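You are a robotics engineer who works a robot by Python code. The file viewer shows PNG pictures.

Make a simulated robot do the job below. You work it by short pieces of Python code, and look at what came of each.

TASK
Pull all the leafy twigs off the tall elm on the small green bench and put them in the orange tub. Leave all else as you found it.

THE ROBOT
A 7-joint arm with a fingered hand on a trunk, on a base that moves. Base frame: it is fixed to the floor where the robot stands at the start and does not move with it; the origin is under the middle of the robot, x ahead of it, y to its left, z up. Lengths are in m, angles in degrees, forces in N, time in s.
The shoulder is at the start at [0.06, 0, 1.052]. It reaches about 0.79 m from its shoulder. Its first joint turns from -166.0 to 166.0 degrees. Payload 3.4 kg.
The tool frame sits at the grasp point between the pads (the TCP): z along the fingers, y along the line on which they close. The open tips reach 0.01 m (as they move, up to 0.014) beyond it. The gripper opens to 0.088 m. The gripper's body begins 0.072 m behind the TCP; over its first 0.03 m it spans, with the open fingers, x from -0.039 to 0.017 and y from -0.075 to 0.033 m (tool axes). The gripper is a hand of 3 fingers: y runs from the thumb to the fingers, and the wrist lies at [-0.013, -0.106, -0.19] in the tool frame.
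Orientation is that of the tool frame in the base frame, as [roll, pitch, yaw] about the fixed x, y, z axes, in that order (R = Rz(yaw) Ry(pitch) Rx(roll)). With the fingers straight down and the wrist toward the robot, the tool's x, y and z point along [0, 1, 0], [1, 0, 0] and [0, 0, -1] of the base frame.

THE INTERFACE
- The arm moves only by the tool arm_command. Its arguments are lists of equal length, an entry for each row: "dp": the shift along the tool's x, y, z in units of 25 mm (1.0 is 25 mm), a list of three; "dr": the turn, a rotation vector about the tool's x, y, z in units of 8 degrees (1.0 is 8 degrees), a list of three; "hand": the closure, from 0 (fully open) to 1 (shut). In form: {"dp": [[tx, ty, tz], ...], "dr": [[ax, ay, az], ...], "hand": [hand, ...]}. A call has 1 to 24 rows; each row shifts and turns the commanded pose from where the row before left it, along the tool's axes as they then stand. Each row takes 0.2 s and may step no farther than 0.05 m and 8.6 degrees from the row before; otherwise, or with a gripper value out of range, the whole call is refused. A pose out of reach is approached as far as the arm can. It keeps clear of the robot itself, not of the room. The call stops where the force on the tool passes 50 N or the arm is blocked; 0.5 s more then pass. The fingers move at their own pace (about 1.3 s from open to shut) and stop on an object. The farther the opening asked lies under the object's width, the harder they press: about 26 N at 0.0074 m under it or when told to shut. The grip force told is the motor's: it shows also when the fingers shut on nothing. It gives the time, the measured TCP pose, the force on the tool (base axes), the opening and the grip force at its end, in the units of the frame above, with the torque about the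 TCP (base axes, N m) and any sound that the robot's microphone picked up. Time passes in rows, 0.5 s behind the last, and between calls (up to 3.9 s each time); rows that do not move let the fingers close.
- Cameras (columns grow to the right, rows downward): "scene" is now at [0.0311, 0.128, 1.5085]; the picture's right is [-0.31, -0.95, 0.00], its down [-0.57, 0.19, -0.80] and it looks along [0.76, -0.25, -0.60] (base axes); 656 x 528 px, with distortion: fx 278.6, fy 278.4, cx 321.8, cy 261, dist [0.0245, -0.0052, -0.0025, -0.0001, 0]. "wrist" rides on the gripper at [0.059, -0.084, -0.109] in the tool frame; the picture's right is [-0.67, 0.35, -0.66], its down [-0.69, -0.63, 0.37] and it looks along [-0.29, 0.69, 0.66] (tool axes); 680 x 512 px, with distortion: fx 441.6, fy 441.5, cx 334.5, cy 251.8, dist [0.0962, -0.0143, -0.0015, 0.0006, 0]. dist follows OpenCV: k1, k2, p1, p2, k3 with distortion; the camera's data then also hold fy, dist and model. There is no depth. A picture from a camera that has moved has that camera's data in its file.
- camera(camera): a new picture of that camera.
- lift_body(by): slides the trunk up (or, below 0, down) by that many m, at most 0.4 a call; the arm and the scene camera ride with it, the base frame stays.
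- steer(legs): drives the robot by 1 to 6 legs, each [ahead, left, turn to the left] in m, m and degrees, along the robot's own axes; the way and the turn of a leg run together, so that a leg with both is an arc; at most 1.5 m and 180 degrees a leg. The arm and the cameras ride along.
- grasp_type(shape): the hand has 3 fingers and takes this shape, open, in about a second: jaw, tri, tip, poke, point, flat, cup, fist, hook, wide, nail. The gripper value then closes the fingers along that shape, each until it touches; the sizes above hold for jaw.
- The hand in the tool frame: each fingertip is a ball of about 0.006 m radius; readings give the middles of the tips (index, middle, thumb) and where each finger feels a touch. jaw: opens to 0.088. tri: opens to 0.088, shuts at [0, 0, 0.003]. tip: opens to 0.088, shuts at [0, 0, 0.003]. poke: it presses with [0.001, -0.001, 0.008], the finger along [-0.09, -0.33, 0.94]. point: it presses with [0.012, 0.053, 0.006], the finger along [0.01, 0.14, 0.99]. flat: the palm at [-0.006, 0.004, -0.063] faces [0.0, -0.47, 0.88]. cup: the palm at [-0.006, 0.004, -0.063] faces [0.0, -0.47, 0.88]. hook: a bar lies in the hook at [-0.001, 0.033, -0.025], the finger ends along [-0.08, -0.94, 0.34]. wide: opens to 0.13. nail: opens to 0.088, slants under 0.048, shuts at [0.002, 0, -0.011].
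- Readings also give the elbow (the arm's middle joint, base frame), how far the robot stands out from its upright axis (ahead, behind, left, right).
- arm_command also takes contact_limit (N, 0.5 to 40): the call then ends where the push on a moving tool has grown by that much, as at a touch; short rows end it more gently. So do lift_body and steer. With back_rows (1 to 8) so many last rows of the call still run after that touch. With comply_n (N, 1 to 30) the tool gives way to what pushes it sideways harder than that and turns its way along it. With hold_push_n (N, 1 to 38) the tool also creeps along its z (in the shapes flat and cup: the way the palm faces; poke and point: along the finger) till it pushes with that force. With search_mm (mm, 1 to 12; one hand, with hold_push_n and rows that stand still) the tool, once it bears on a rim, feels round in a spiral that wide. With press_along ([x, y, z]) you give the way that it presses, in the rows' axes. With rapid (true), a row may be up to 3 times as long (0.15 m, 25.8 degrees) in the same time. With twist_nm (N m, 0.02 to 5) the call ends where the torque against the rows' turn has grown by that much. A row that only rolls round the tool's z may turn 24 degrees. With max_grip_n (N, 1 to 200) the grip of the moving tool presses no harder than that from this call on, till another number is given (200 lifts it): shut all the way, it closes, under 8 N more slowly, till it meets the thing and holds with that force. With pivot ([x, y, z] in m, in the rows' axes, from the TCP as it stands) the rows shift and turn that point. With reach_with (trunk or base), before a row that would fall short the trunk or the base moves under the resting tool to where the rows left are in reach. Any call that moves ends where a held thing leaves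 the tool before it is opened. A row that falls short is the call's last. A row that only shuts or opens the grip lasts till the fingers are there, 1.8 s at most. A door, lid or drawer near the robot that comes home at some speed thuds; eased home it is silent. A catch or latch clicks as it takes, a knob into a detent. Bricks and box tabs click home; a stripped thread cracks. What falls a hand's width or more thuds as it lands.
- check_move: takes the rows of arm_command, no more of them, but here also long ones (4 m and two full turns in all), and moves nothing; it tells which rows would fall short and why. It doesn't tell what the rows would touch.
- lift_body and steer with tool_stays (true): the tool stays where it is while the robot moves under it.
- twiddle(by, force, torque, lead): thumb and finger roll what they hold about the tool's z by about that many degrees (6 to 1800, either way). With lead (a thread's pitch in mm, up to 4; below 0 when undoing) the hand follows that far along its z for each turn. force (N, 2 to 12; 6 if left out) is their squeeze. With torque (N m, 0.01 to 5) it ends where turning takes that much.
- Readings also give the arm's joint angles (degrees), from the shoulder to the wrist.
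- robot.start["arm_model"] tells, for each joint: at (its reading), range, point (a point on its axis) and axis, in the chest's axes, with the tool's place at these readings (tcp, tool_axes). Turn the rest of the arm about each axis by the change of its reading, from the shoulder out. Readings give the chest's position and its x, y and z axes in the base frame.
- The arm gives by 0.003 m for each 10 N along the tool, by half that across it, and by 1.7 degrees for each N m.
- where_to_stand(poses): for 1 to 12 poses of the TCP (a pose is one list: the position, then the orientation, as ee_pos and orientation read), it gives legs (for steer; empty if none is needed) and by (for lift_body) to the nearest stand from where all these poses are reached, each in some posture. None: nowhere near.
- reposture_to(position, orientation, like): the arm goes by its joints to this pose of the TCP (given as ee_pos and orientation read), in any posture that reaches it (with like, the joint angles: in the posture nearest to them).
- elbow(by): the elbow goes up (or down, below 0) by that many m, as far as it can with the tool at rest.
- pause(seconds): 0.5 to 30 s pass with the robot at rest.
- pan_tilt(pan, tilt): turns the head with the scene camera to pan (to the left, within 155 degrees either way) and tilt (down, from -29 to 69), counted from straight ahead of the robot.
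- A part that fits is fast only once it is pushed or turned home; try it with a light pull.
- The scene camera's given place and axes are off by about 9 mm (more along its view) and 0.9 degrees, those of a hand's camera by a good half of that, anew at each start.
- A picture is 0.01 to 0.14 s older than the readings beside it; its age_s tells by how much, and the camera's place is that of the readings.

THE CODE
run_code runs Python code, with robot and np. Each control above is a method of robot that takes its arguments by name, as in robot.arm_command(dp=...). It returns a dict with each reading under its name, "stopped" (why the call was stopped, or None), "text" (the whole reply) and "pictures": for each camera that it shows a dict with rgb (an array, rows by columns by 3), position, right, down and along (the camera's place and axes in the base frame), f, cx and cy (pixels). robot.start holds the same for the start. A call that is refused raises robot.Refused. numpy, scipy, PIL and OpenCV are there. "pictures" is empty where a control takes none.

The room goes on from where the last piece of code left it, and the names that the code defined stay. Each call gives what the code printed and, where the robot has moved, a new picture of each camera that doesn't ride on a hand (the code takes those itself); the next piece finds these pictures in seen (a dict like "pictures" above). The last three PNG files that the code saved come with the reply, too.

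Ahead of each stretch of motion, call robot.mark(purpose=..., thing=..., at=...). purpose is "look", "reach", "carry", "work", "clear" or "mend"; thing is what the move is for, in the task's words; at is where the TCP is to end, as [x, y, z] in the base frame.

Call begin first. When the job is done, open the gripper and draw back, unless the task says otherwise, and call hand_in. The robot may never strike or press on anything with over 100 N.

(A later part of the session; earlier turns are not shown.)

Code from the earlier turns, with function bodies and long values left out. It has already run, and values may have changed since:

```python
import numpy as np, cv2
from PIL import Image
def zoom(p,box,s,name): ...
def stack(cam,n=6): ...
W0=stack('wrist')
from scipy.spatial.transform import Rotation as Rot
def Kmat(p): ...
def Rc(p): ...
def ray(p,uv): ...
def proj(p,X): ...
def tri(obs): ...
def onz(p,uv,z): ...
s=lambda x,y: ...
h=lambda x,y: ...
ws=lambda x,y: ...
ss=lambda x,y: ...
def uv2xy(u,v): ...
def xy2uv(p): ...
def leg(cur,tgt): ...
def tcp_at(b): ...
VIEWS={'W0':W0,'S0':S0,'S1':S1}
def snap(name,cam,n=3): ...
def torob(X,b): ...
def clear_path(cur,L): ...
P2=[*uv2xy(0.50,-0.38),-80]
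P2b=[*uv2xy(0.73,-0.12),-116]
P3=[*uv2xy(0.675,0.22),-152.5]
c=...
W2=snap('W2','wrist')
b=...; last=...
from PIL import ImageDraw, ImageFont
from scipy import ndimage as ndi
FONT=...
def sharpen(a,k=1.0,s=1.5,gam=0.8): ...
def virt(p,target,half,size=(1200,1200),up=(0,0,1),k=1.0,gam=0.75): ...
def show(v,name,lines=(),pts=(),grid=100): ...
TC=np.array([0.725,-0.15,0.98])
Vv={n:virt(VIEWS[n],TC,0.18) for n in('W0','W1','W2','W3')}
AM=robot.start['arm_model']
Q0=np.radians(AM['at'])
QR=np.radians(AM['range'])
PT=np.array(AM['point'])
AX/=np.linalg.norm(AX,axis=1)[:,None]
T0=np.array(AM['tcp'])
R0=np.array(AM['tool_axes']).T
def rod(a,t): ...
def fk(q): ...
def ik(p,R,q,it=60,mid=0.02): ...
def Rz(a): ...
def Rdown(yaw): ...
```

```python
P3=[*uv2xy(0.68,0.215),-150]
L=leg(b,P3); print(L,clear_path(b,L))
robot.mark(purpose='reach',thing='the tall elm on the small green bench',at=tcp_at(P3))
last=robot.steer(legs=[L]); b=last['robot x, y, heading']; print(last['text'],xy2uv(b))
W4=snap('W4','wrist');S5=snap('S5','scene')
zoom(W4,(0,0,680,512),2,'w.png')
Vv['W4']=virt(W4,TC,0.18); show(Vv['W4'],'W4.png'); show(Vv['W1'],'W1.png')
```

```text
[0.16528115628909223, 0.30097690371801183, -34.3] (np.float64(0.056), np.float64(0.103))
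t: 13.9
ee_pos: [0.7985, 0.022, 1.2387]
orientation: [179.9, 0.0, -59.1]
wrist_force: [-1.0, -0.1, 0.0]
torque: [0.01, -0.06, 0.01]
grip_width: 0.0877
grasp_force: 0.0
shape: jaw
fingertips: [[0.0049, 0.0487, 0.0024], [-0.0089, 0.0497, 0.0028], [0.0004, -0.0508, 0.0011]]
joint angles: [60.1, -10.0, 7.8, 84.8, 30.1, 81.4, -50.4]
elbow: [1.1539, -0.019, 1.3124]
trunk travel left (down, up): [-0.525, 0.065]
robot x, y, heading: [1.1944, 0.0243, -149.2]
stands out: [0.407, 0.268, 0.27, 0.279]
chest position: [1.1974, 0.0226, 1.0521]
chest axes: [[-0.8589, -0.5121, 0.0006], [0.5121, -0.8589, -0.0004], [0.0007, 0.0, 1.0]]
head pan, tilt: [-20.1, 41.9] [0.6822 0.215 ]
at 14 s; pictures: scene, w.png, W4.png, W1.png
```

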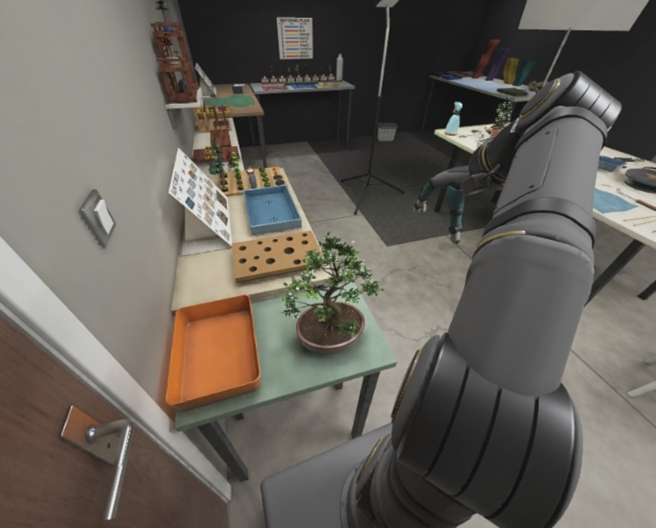

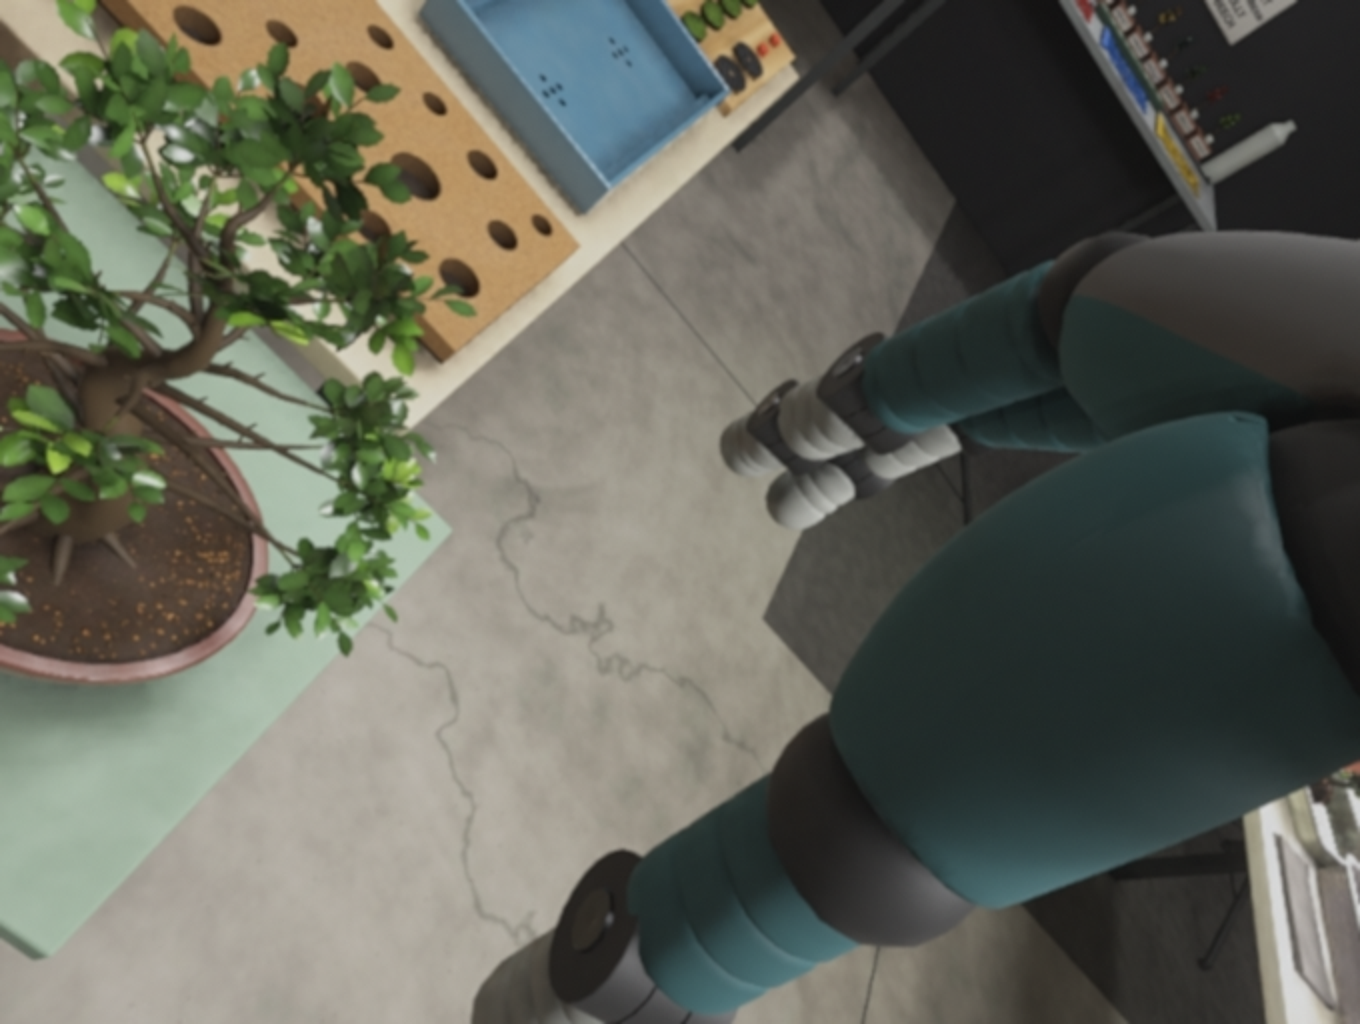

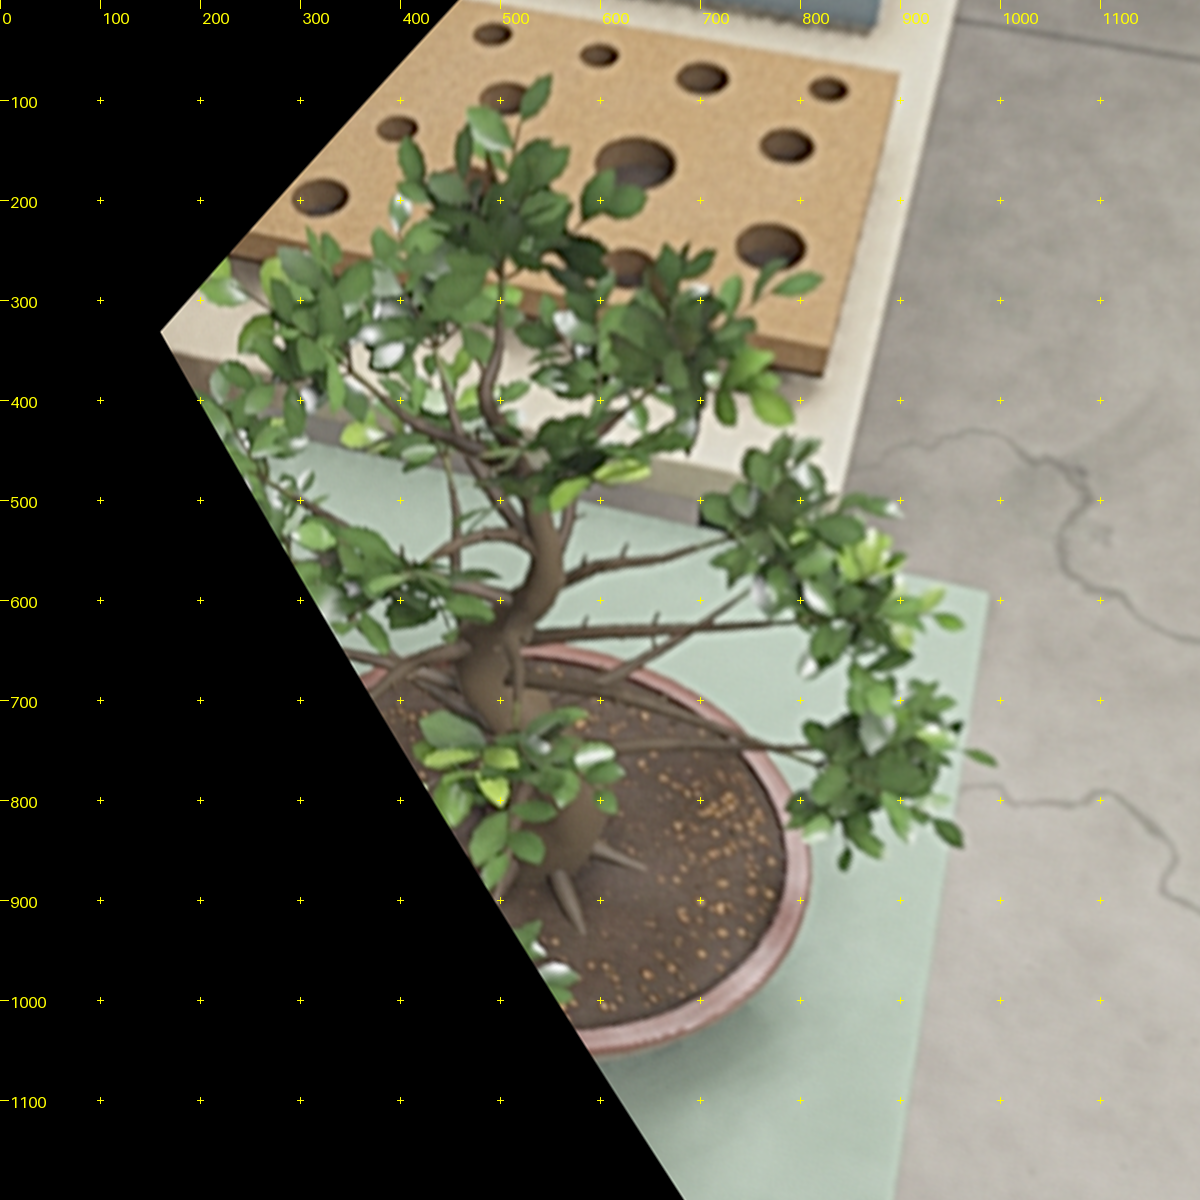

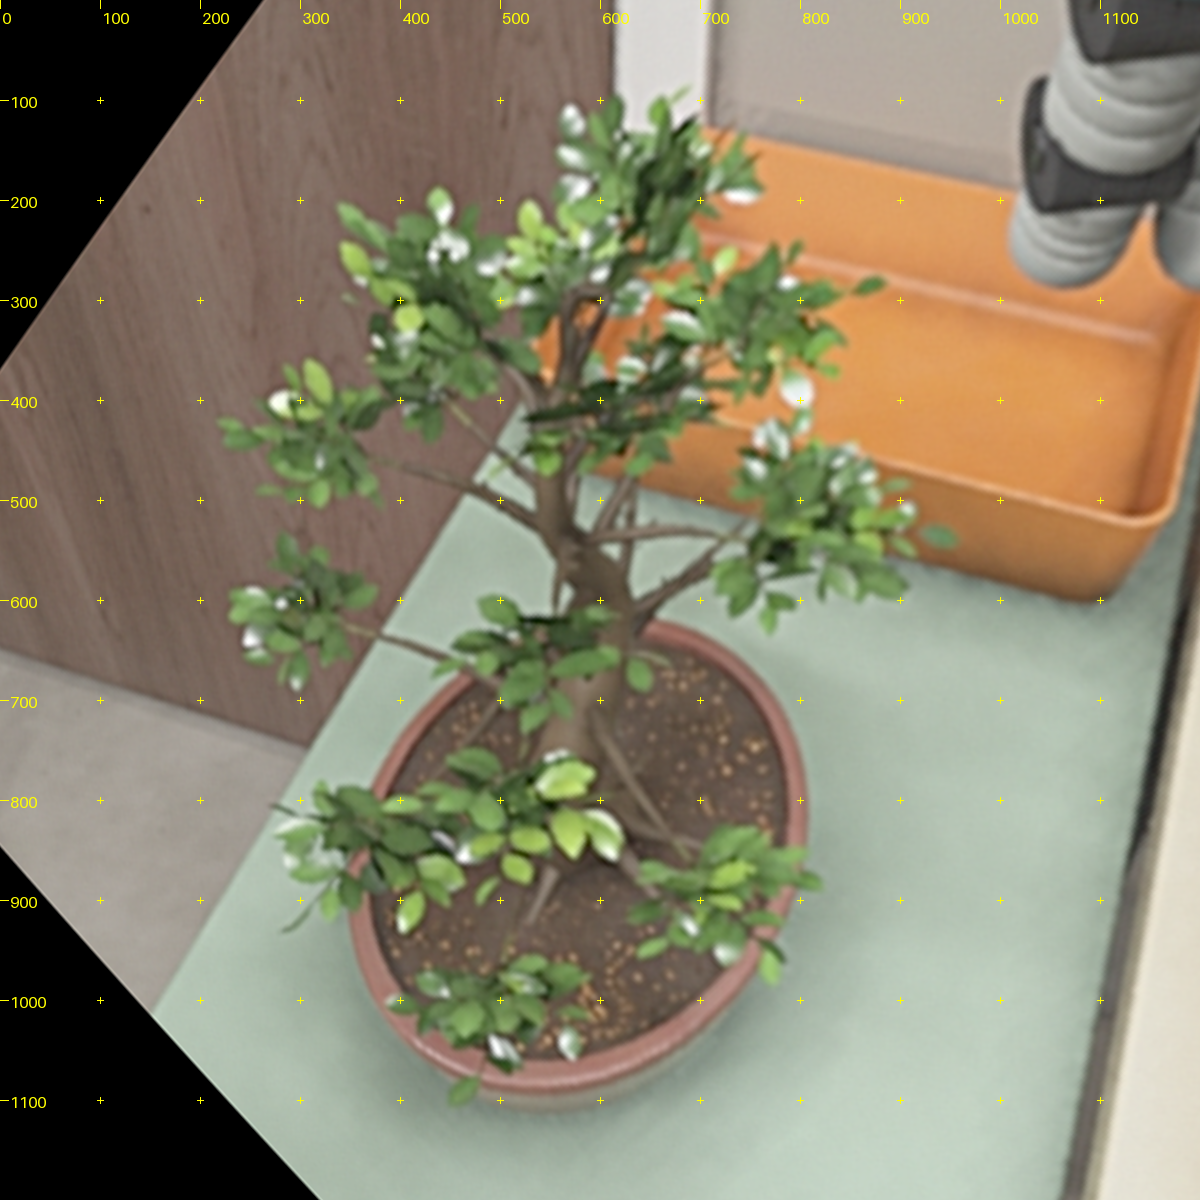

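```python
def ortho(p,c,half,z,res=0.0005):
    n=int(2*half/res); xs=c[0]+(np.arange(n)-n/2)*res; ys=c[1]-(np.arange(n)-n/2)*res
    X,Y=np.meshgrid(xs,ys); Z=z(X,Y) if callable(z) else np.full_like(X,z)
    P=np.c_[X.ravel(),Y.ravel(),Z.ravel()]; uv=fproj(p,P).astype('float32')
    return cv2.remap(p['rgb'],uv[:,0].reshape(n,n),uv[:,1].reshape(n,n),cv2.INTER_CUBIC),P.reshape(n,n,3)
def fproj(p,X):
    Xc=(np.atleast_2d(X)-p['position'])@(p['R'] if 'R' in p else Rc(p)); z=np.maximum(Xc[:,2],1e-3); x=np.clip(Xc[:,0]/z,-1.6,1.6);y=np.clip(Xc[:,1]/z,-1.6,1.6); r2=x*x+y*y; k1,k2,p1,p2,k3=p['dist']
    s=1+k1*r2+k2*r2*r2
    return np.c_[p['f']*(x*s+2*p1*x*y+p2*(r2+2*x*x))+p['cx'],p['fy']*(y*s+p1*(r2+2*y*y)+2*p2*x*y)+p['cy']]
ims=[ortho(VIEWS[n],(0.46,-0.40),0.2,0.85,0.001)[0] for n in('W0','W1','W2','W3','W4','S5')]
Image.fromarray(np.vstack([np.hstack(ims[:3]),np.hstack(ims[3:])])).save('a.png')
ims=[sharpen(ortho(VIEWS[n],(0.735,-0.15),0.125,0.81,0.0005)[0]).astype('uint8') for n in('W0','W1','W2','W3','W4','S5')]
Image.fromarray(np.vstack([np.hstack(ims[:3]),np.hstack(ims[3:])])).save('b.png')
```

```text
at 14 s; pictures: a.png, b.png
```

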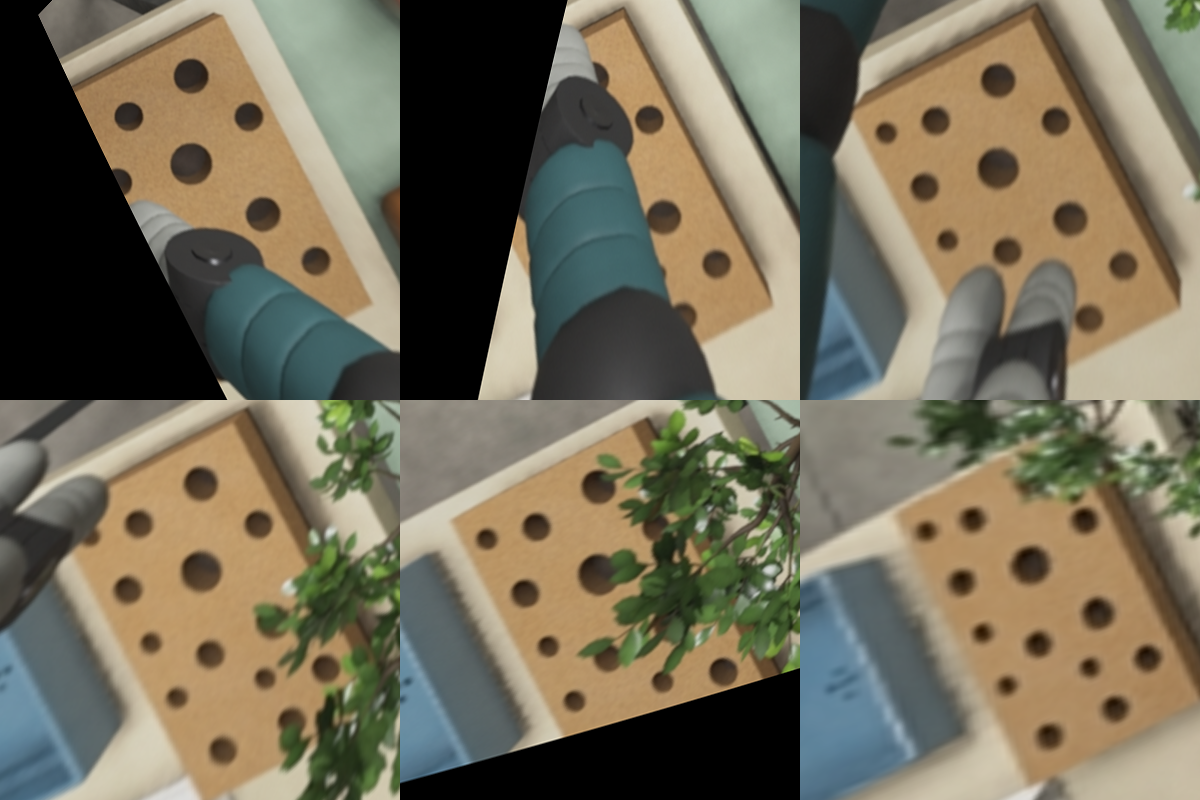

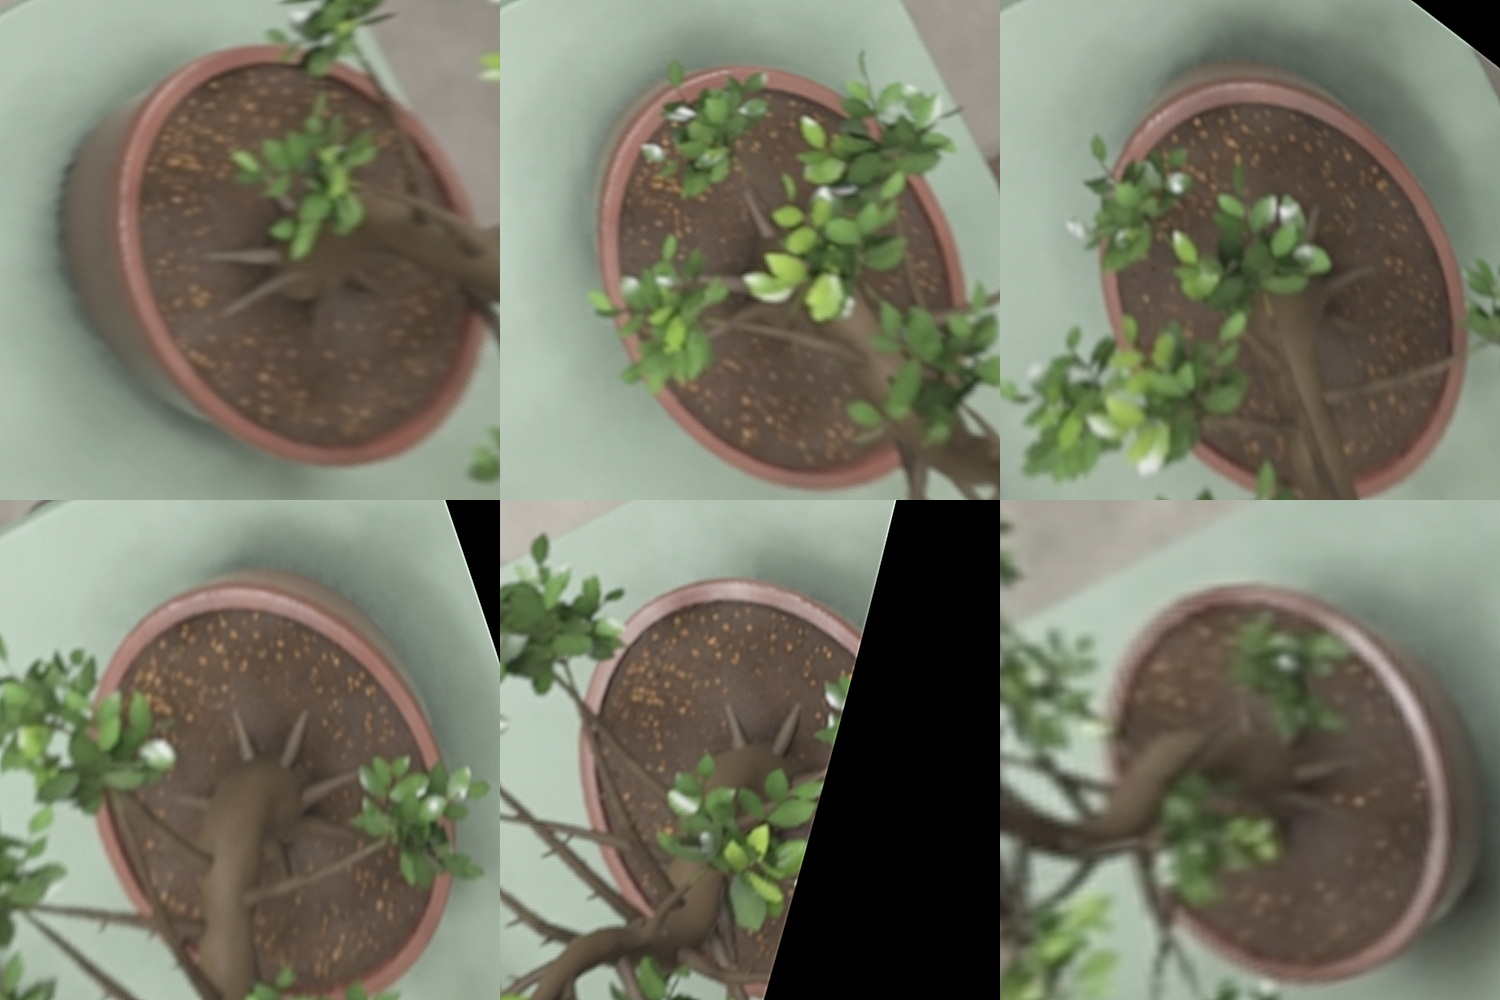

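```python
from scipy.optimize import least_squares
HO={'W0':dict(A=(191,75),B=(248,116),C=(129,116),D=(191,163),E=(263,214),F=(316,260)),
'W1':dict(B=(249,119),F=(316,263)),
'W2':dict(A=(198,80),B=(256,121),C=(135,120),D=(198,168),E=(270,218),F=(323,265),G=(86,133),H=(124,187),I=(147,240)),
'W3':dict(A=(201,83),B=(259,124),C=(138,123),D=(201,171),H=(127,190),I=(151,243),J=(210,254),L=(177,297),M=(223,350),N=(265,278)),
'W4':dict(C=(136,126),G=(86,139),H=(125,193),I=(148,246),L=(174,301),N=(262,281)),
'S5':dict(B=(284,120),C=(172,119),D=(230,165),E=(298,212),F=(347,257),G=(126,131),H=(161,181),I=(183,232),J=(238,243),K=(315,308),L=(207,285),M=(249,336),N=(290,267))}
def hole(p,xy,z=0.85):
    im,P=ortho(p,xy,0.028,z,0.00025); g=im[...,0].astype(float); n=len(g); c=n//2
    th=(np.median(g[c-15:c+15,c-15:c+15])+np.percentile(g,70))/2
    lab,_=ndi.label(g<th); m=ndi.binary_fill_holes(lab==lab[c,c]); 
    if lab[c,c]==0 or m[0].any() or m[-1].any() or m[:,0].any() or m[:,-1].any(): return None
    return fproj(p,P[m].mean(0))[0]
OBS=[] # view, point id, uv, sigma
for n,d in HO.items():
    for k,(x,y) in d.items():
        uv=hole(VIEWS[n],(0.46+(x-200)*.001,-0.40-(y-200)*.001))
        if uv is None: print('skip',n,k)
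        else: OBS.append((n,'h'+k,uv,0.3))
# same holes in other scene views
for n in('S0','S2','S3','S4'):
    pass
OBS+=[('W0','bN',np.array(h(100,578)),1.),('W1','bN',np.array(h(168,944)),2.),('W2','bN',np.array(h(462,770)),1.),('W3','bN',np.array(h(538,612)),1.),('W4','bN',np.array(h(452,530)),1.),
      ('W0','bL',np.array(h(237,166)),1.),('W4','bL',np.array(h(47,957)),1.)]
# root tips (from ortho b)
def ob(n,x,y): return fproj(VIEWS[n],[0.735+(x-250)*.0005,-0.15-(y-250)*.0005,0.81])[0]
OBS+=[('W1','r1',ob('W1',245,190),1.2),('W3','r1',ob('W3',236,211),1.),('W4','r1',ob('W4',227,204),1.),('W3','r2',ob('W3',306,211),1.),('W4','r2',ob('W4',299,204),1.)]
def applymount(p,m,dv=None):
    R=Rc(p['nom']) ; o=np.array(p['nom']['position'],float)
    o=o+R@m[:3]; R=R@Rot.from_rotvec(m[3:6]).as_matrix()
    if dv is not None: o=o+dv[:3]; R=Rot.from_rotvec(dv[3:]).as_matrix()@R
    return dict(position=o,R=R,right=R[:,0],down=R[:,1],along=R[:,2])
def setnom(p):
    if 'nom' not in p: p['nom']={k:np.array(p[k],float) for k in('position','right','down','along')}
MOUNT={'W':np.zeros(6),'S':np.zeros(6)}; PTS={}
def BA(obs,sp=0.0007,sr=0.0015,verbose=True):
    names=sorted({o[0] for o in obs}); ids=[i for i in sorted({o[1] for o in obs}) if sum(o[1]==i for o in obs)>1]; obs=[o for o in obs if o[1] in ids]
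    for n in VIEWS: setnom(VIEWS[n])
    X0=np.array([tri([(VIEWS[o[0]],o[2]) for o in obs if o[1]==i])[0] for i in ids])
    by={n:([ids.index(o[1]) for o in obs if o[0]==n],np.array([o[2] for o in obs if o[0]==n]),np.array([o[3] for o in obs if o[0]==n])) for n in names}
    nv=len(names)
    def res(x,det=False):
        X=x[12+6*nv:].reshape(-1,3); r=[x[:3]/.004,x[3:6]/.006,x[6:9]/.007,x[9:12]/.01]; D={}
        for j,n in enumerate(names):
            dv=x[12+6*j:18+6*j]; p={**VIEWS[n],**applymount(VIEWS[n],x[:6] if n[0]=='W' else x[6:12],dv)}
            e=fproj(p,X[by[n][0]])-by[n][1]; D[n]=e; r+=[(e/by[n][2][:,None]).ravel(),dv[:3]/sp,dv[3:]/sr]
        return D if det else np.concatenate(r)
    x0=np.r_[MOUNT['W'],MOUNT['S'],np.zeros(6*nv),X0.ravel()]
    s_=least_squares(res,x0,loss='soft_l1',f_scale=2,x_scale=0.001,max_nfev=30); x=s_.x
    MOUNT['W']=x[:6];MOUNT['S']=x[6:12]
    for n in VIEWS:
        dv=x[12+6*names.index(n):18+6*names.index(n)] if n in names else None
        VIEWS[n].update(applymount(VIEWS[n],MOUNT[n[0]],dv)); VIEWS[n]['dv']=dv
    for i,X in zip(ids,x[12+6*nv:].reshape(-1,3)): PTS[i]=X
    if verbose:
        C=np.linalg.pinv(s_.jac.T@s_.jac); print('W',x[:3]*1e3,np.degrees(x[3:6]),'sd',np.sqrt(np.diag(C))[:3]*1e3,np.degrees(np.sqrt(np.diag(C))[3:6])); print('S',x[6:9]*1e3,np.degrees(x[9:12]))
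        D=res(x,True)
        for n in names: print(n,len(D[n]),'rms %.2f'%np.sqrt((D[n]**2).mean()),np.round(VIEWS[n]['dv'][:3]*1e3,1),np.round(np.degrees(VIEWS[n]['dv'][3:]),2))
BA(OBS); print(PTS)
ims=[sharpen(ortho(VIEWS[n],(0.725,-0.15),0.125,0.82,0.0005)[0]).astype('uint8') for n in('W0','W1','W2','W3','W4','S5')]
Image.fromarray(np.vstack([np.hstack(ims[:3]),np.hstack(ims[3:])])).save('b.png')
```

```text
skip W4 N
W [1.9503 0.7239 9.0606] [-0.1133  0.2187  0.2531] sd [3.3168 2.5244 4.1134] [0.2087 0.1939 0.2014]
S [ 1.4535 -7.9038 -6.9531] [0.9275 0.39   0.1108]
S5 12 rms 0.07 [-0.   0.   0.1] [ 0.    0.02 -0.01]
W0 8 rms 0.14 [-0.1 -0.2  0.2] [-0.04 -0.01 -0.01]
W1 4 rms 2.89 [ 0.5  0.2 -0.3] [ 0.05 -0.06  0.06]
W2 10 rms 0.23 [-0.1  0.1 -0.1] [ 0.03  0.03 -0.01]
W3 13 rms 0.25 [-0.3  0.2  0.1] [-0.01  0.05 -0.05]
W4 9 rms 0.21 [ 0.  -0.2 -0.1] [-0.02 -0.03 -0.01]
{'bL': array([0.7926, 0.0441, 0.7717]), 'bN': array([ 0.4912, -0.1104,  0.772 ]), 'hA': array([ 0.4546, -0.2795,  0.8538]), 'hB': array([ 0.5112, -0.3199,  0.854 ]), 'hC': array([ 0.3931, -0.3188,  0.854 ]), 'hD': array([ 0.4542, -0.3659,  0.854 ]), 'hE': array([ 0.5247, -0.4159,  0.8541]), 'hF': array([ 0.5765, -0.4621,  0.8543]), 'hG': array([ 0.3438, -0.3309,  0.8535]), 'hH': array([ 0.3816, -0.3841,  0.8541]), 'hI': array([ 0.4041, -0.4365,  0.8542]), 'hJ': array([ 0.4631, -0.4471,  0.8549]), 'hL': array([ 0.4302, -0.4899,  0.8549]), 'hM': array([ 0.4754, -0.5411,  0.8557]), 'hN': array([ 0.5173, -0.4708,  0.8551]), 'r1': array([ 0.7235, -0.1193,  0.8335]), 'r2': array([ 0.7574, -0.1194,  0.8336])}
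at 14 s; pictures: b.png
```

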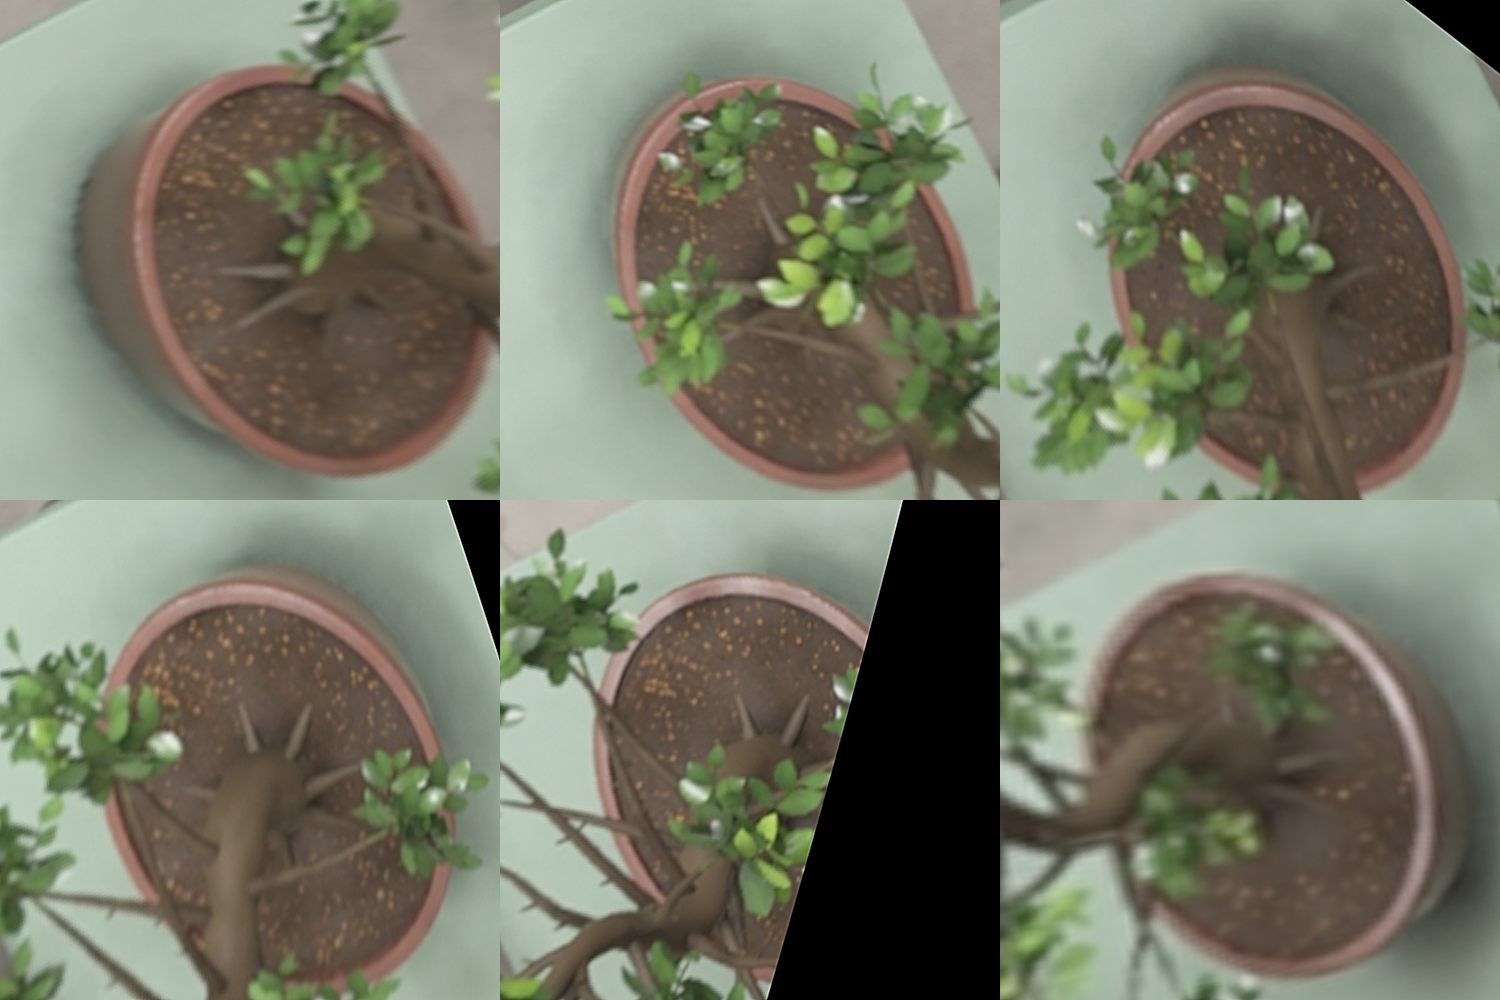

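```python
OBS=[o for o in OBS if not(o[0]=='W1' and o[1]=='bN')]
BA(OBS,verbose=False)
def poseR(st): return Rot.from_euler('xyz',st['orientation'],degrees=True).as_matrix()
W0['state']={k:v for k,v in robot.start.items() if k not in('pictures','text')}
for n in('W0','W1','W2','W3','W4'):
    p=VIEWS[n]; st=p['state']; R=poseR(st); print(R.T@(p['nom']['position']-st['ee_pos']),(R.T@Rc(p['nom'])).ravel())
# soil specks by patch matching
def speck(im): 
    g=im[...,0].astype('float32')-im[...,2]; return cv2.GaussianBlur(g,(0,0),1.2)-cv2.GaussianBlur(g,(0,0),6)
def soilmask(im):
    a=im.astype(int); return (a[...,0]>a[...,1]+6)
ZS=0.832; CS=(0.725,-0.15)
O={n:ortho(VIEWS[n],CS,0.125,ZS,0.0005) for n in('W0','W1','W2','W3','W4')}
def soilmatch(ref,others,tag,rng=14,hs=18):
    out=[]; G={n:speck(O[n][0]) for n in [ref]+others}; M={n:soilmask(O[n][0]) for n in G}; P=O[ref][1]
    for y in range(60,440,30):
        for x in range(60,440,30):
            d=xy2uv(P[y,x])-xy2uv([0.7345,-0.156])
            if (d[0]/0.064)**2+(d[1]/0.081)**2>1 or np.hypot(*d)<0.03 or M[ref][y-hs:y+hs+1,x-hs:x+hs+1].mean()<.98: continue
            T=G[ref][y-hs:y+hs+1,x-hs:x+hs+1]; got=[]
            for n in others:
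                c=cv2.matchTemplate(G[n][y-hs-rng:y+hs+rng+1,x-hs-rng:x+hs+rng+1],T,cv2.TM_CCOEFF_NORMED); j,i=np.unravel_index(c.argmax(),c.shape)
                if c.max()>.62 and 0<i<2*rng and 0<j<2*rng:
                    di=.5*(c[j,i-1]-c[j,i+1])/(c[j,i-1]-2*c[j,i]+c[j,i+1]); dj=.5*(c[j-1,i]-c[j+1,i])/(c[j-1,i]-2*c[j,i]+c[j+1,i])
                    got.append((n,f'{tag}{x}_{y}',fproj(VIEWS[n],P[y,x]+np.array([(i-rng+di)*.0005,-(j-rng+dj)*.0005,0]))[0],0.4))
            if got: out+=got+[(ref,f'{tag}{x}_{y}',fproj(VIEWS[ref],P[y,x])[0],0.4)]
    return out
so=soilmatch('W2',['W0','W1','W3','W4'],'s')+soilmatch('W0',['W1','W3','W4'],'t')+soilmatch('W4',['W3','W1'],'u'); print(len(so))
OBS+=so; BA(OBS)
print(np.round([PTS[k][2] for k in PTS if k[0] in 'stu'],4), PTS['bL'],PTS['bN'],PTS['hA'])
p=W2; st=p['state']; R=poseR(st); tips=np.array(st['fingertips'])@R.T+st['ee_pos']
im=Image.fromarray(p['rgb']).crop((340,190,440,280)).resize((1000,900),Image.BICUBIC); d=ImageDraw.Draw(im)
for cam,c in(({**p,**applymount(p,np.zeros(6))},'red'),({**p,**applymount(p,MOUNT['W'])},'cyan')):
    for t in tips[:2]:
        q=(fproj(cam,t)[0]-[340,190]+.5)*10; r_=0.006/np.linalg.norm(t-cam['position'])*4416; d.ellipse([q[0]-r_,q[1]-r_,q[0]+r_,q[1]+r_],outline=c)
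im.save('a.png')
```

```text
[ 0.0587 -0.083  -0.109 ] [-0.6698 -0.6858 -0.2847  0.3473 -0.6283  0.6962 -0.6563  0.3674  0.659 ]
[ 0.0606 -0.0814 -0.11  ] [-0.6679 -0.6866 -0.2872  0.3488 -0.6297  0.6941 -0.6574  0.3635  0.66  ]
[ 0.0606 -0.0836 -0.1091] [-0.6707 -0.6849 -0.2847  0.3479 -0.6295  0.6948 -0.6551  0.3669  0.6605]
[ 0.0595 -0.0856 -0.1097] [-0.6711 -0.685  -0.2835  0.3492 -0.6294  0.6942 -0.654   0.3669  0.6616]
[ 0.0594 -0.0842 -0.1101] [-0.6704 -0.6844 -0.2867  0.3473 -0.6309  0.6938 -0.6557  0.3656  0.6606]
181
W [ 1.6961 -0.0282  9.7906] [-0.2259  0.1372  0.2494] sd [3.2276 2.2526 3.9627] [0.1748 0.1428 0.191 ]
S [ 0.9408 -6.9418 -8.2101] [0.8849 0.4132 0.0818]
S5 12 rms 0.07 [0.  0.  0.1] [ 0.    0.02 -0.01]
W0 51 rms 0.24 [-0.1 -0.4  0. ] [-0.06  0.   -0.03]
W1 39 rms 0.59 [0.7 0.6 0.1] [ 0.07 -0.08  0.06]
W2 27 rms 0.27 [-0.4 -0.1 -0.2] [0.03 0.03 0.02]
W3 59 rms 0.23 [-0.2 -0.1  0.1] [-0.02  0.05 -0.07]
W4 48 rms 0.20 [ 0.1  0.  -0.1] [-0.01 -0.02  0.01]
[0.8345 0.8333 0.8331 0.8335 0.8336 0.8327 0.833  0.8341 0.8331 0.8337 0.8338 0.8335 0.8334 0.8336 0.8339 0.8297 0.8335 0.8318 0.833  0.8347 0.8382
 0.8351 0.8333 0.8337 0.8321 0.8335 0.8338 0.8324 0.8314 0.8337 0.8334 0.8346 0.832  0.8341 0.8333 0.8341 0.8328 0.833  0.8335 0.8335 0.8339 0.834
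 0.834  0.834  0.8331 0.834  0.8343 0.8288 0.8335 0.8341 0.8341 0.834  0.834  0.8338 0.8342 0.8337 0.8332 0.833  0.8339 0.833  0.8339 0.834  0.8336
 0.8337 0.8349 0.8332 0.8319 0.837  0.8334] [0.7929 0.0442 0.769 ] [ 0.491  -0.1109  0.7699] [ 0.4545 -0.2798  0.8516]
at 14 s; pictures: a.png
```

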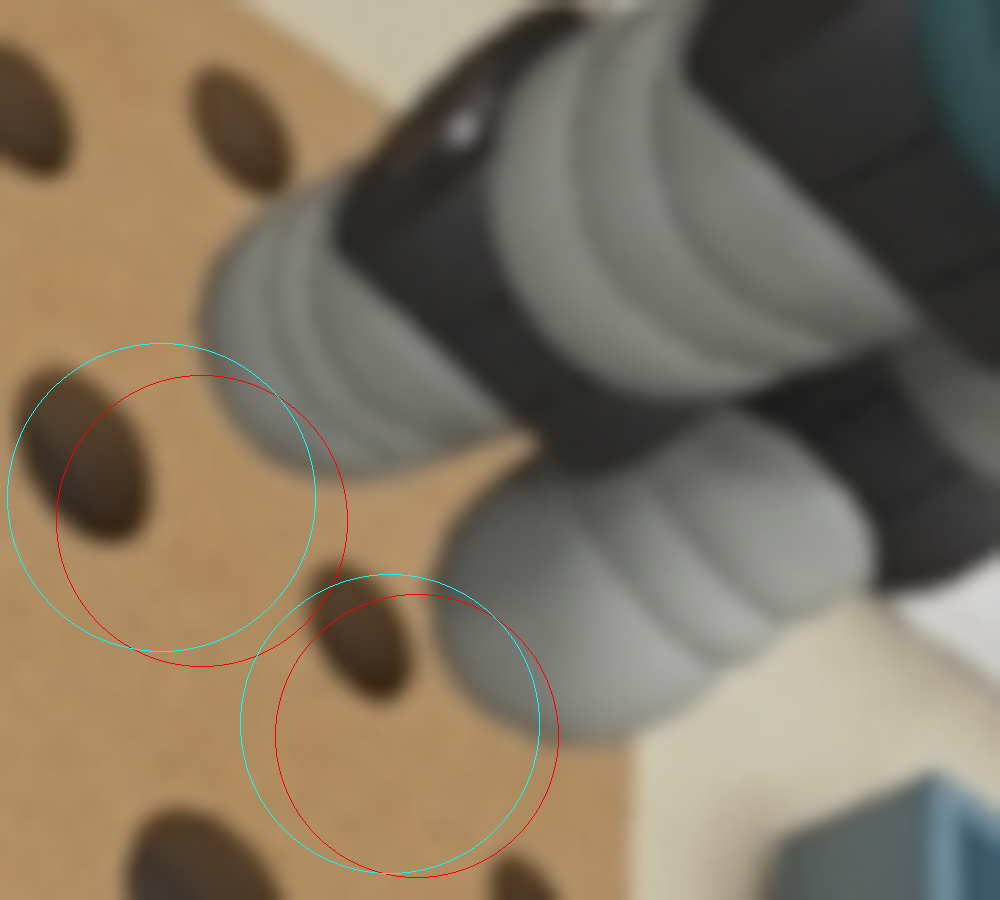

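```python
r=robot.camera(camera='wrist'); print(r.keys()); print(r['text']); p=r['pictures']['wrist']; print(p['position'],W4['nom']['position'])
r=robot.check_move(dp=[[0,0,0]],dr=[[0,0,0]],hand=[0]); print(r['text'])
ims=[sharpen(ortho(VIEWS[n],(0.0,0.0),0.6,0.0,0.002)[0],1,3).astype('uint8') for n in('W3','W4','S4','S5')]
Image.fromarray(np.vstack([np.hstack(ims[:2]),np.hstack(ims[2:])])).save('b.png')
p=S5; st=p['state']; R=poseR(st); tips=np.array(st['fingertips'])@R.T+st['ee_pos']
im=Image.fromarray(p['rgb']).crop((400,170,490,260)).resize((900,900),Image.BICUBIC); d=ImageDraw.Draw(im)
for cam,c in(({**p,**applymount(p,np.zeros(6))},'red'),({**p,**applymount(p,MOUNT['S'])},'cyan')):
    for t in tips:
        q=(fproj(cam,t)[0]-[400,170]+.5)*10; r_=0.006/np.linalg.norm(t-cam['position'])*2786; d.ellipse([q[0]-r_,q[1]-r_,q[0]+r_,q[1]+r_],outline=c)
im.save('a.png')
```

```text
dict_keys(['stopped', 'text', 'taken', 'pictures'])
taken
[0.9014 0.0144 1.3487] [0.9014 0.0144 1.3487]
every row is in reach
fingertips at the last pose, as now bent (base frame): [[0.758, -0.007, 1.236], [0.75, 0.004, 1.235], [0.84, 0.048, 1.237]]
at 14 s; pictures: scene, b.png, a.png
```

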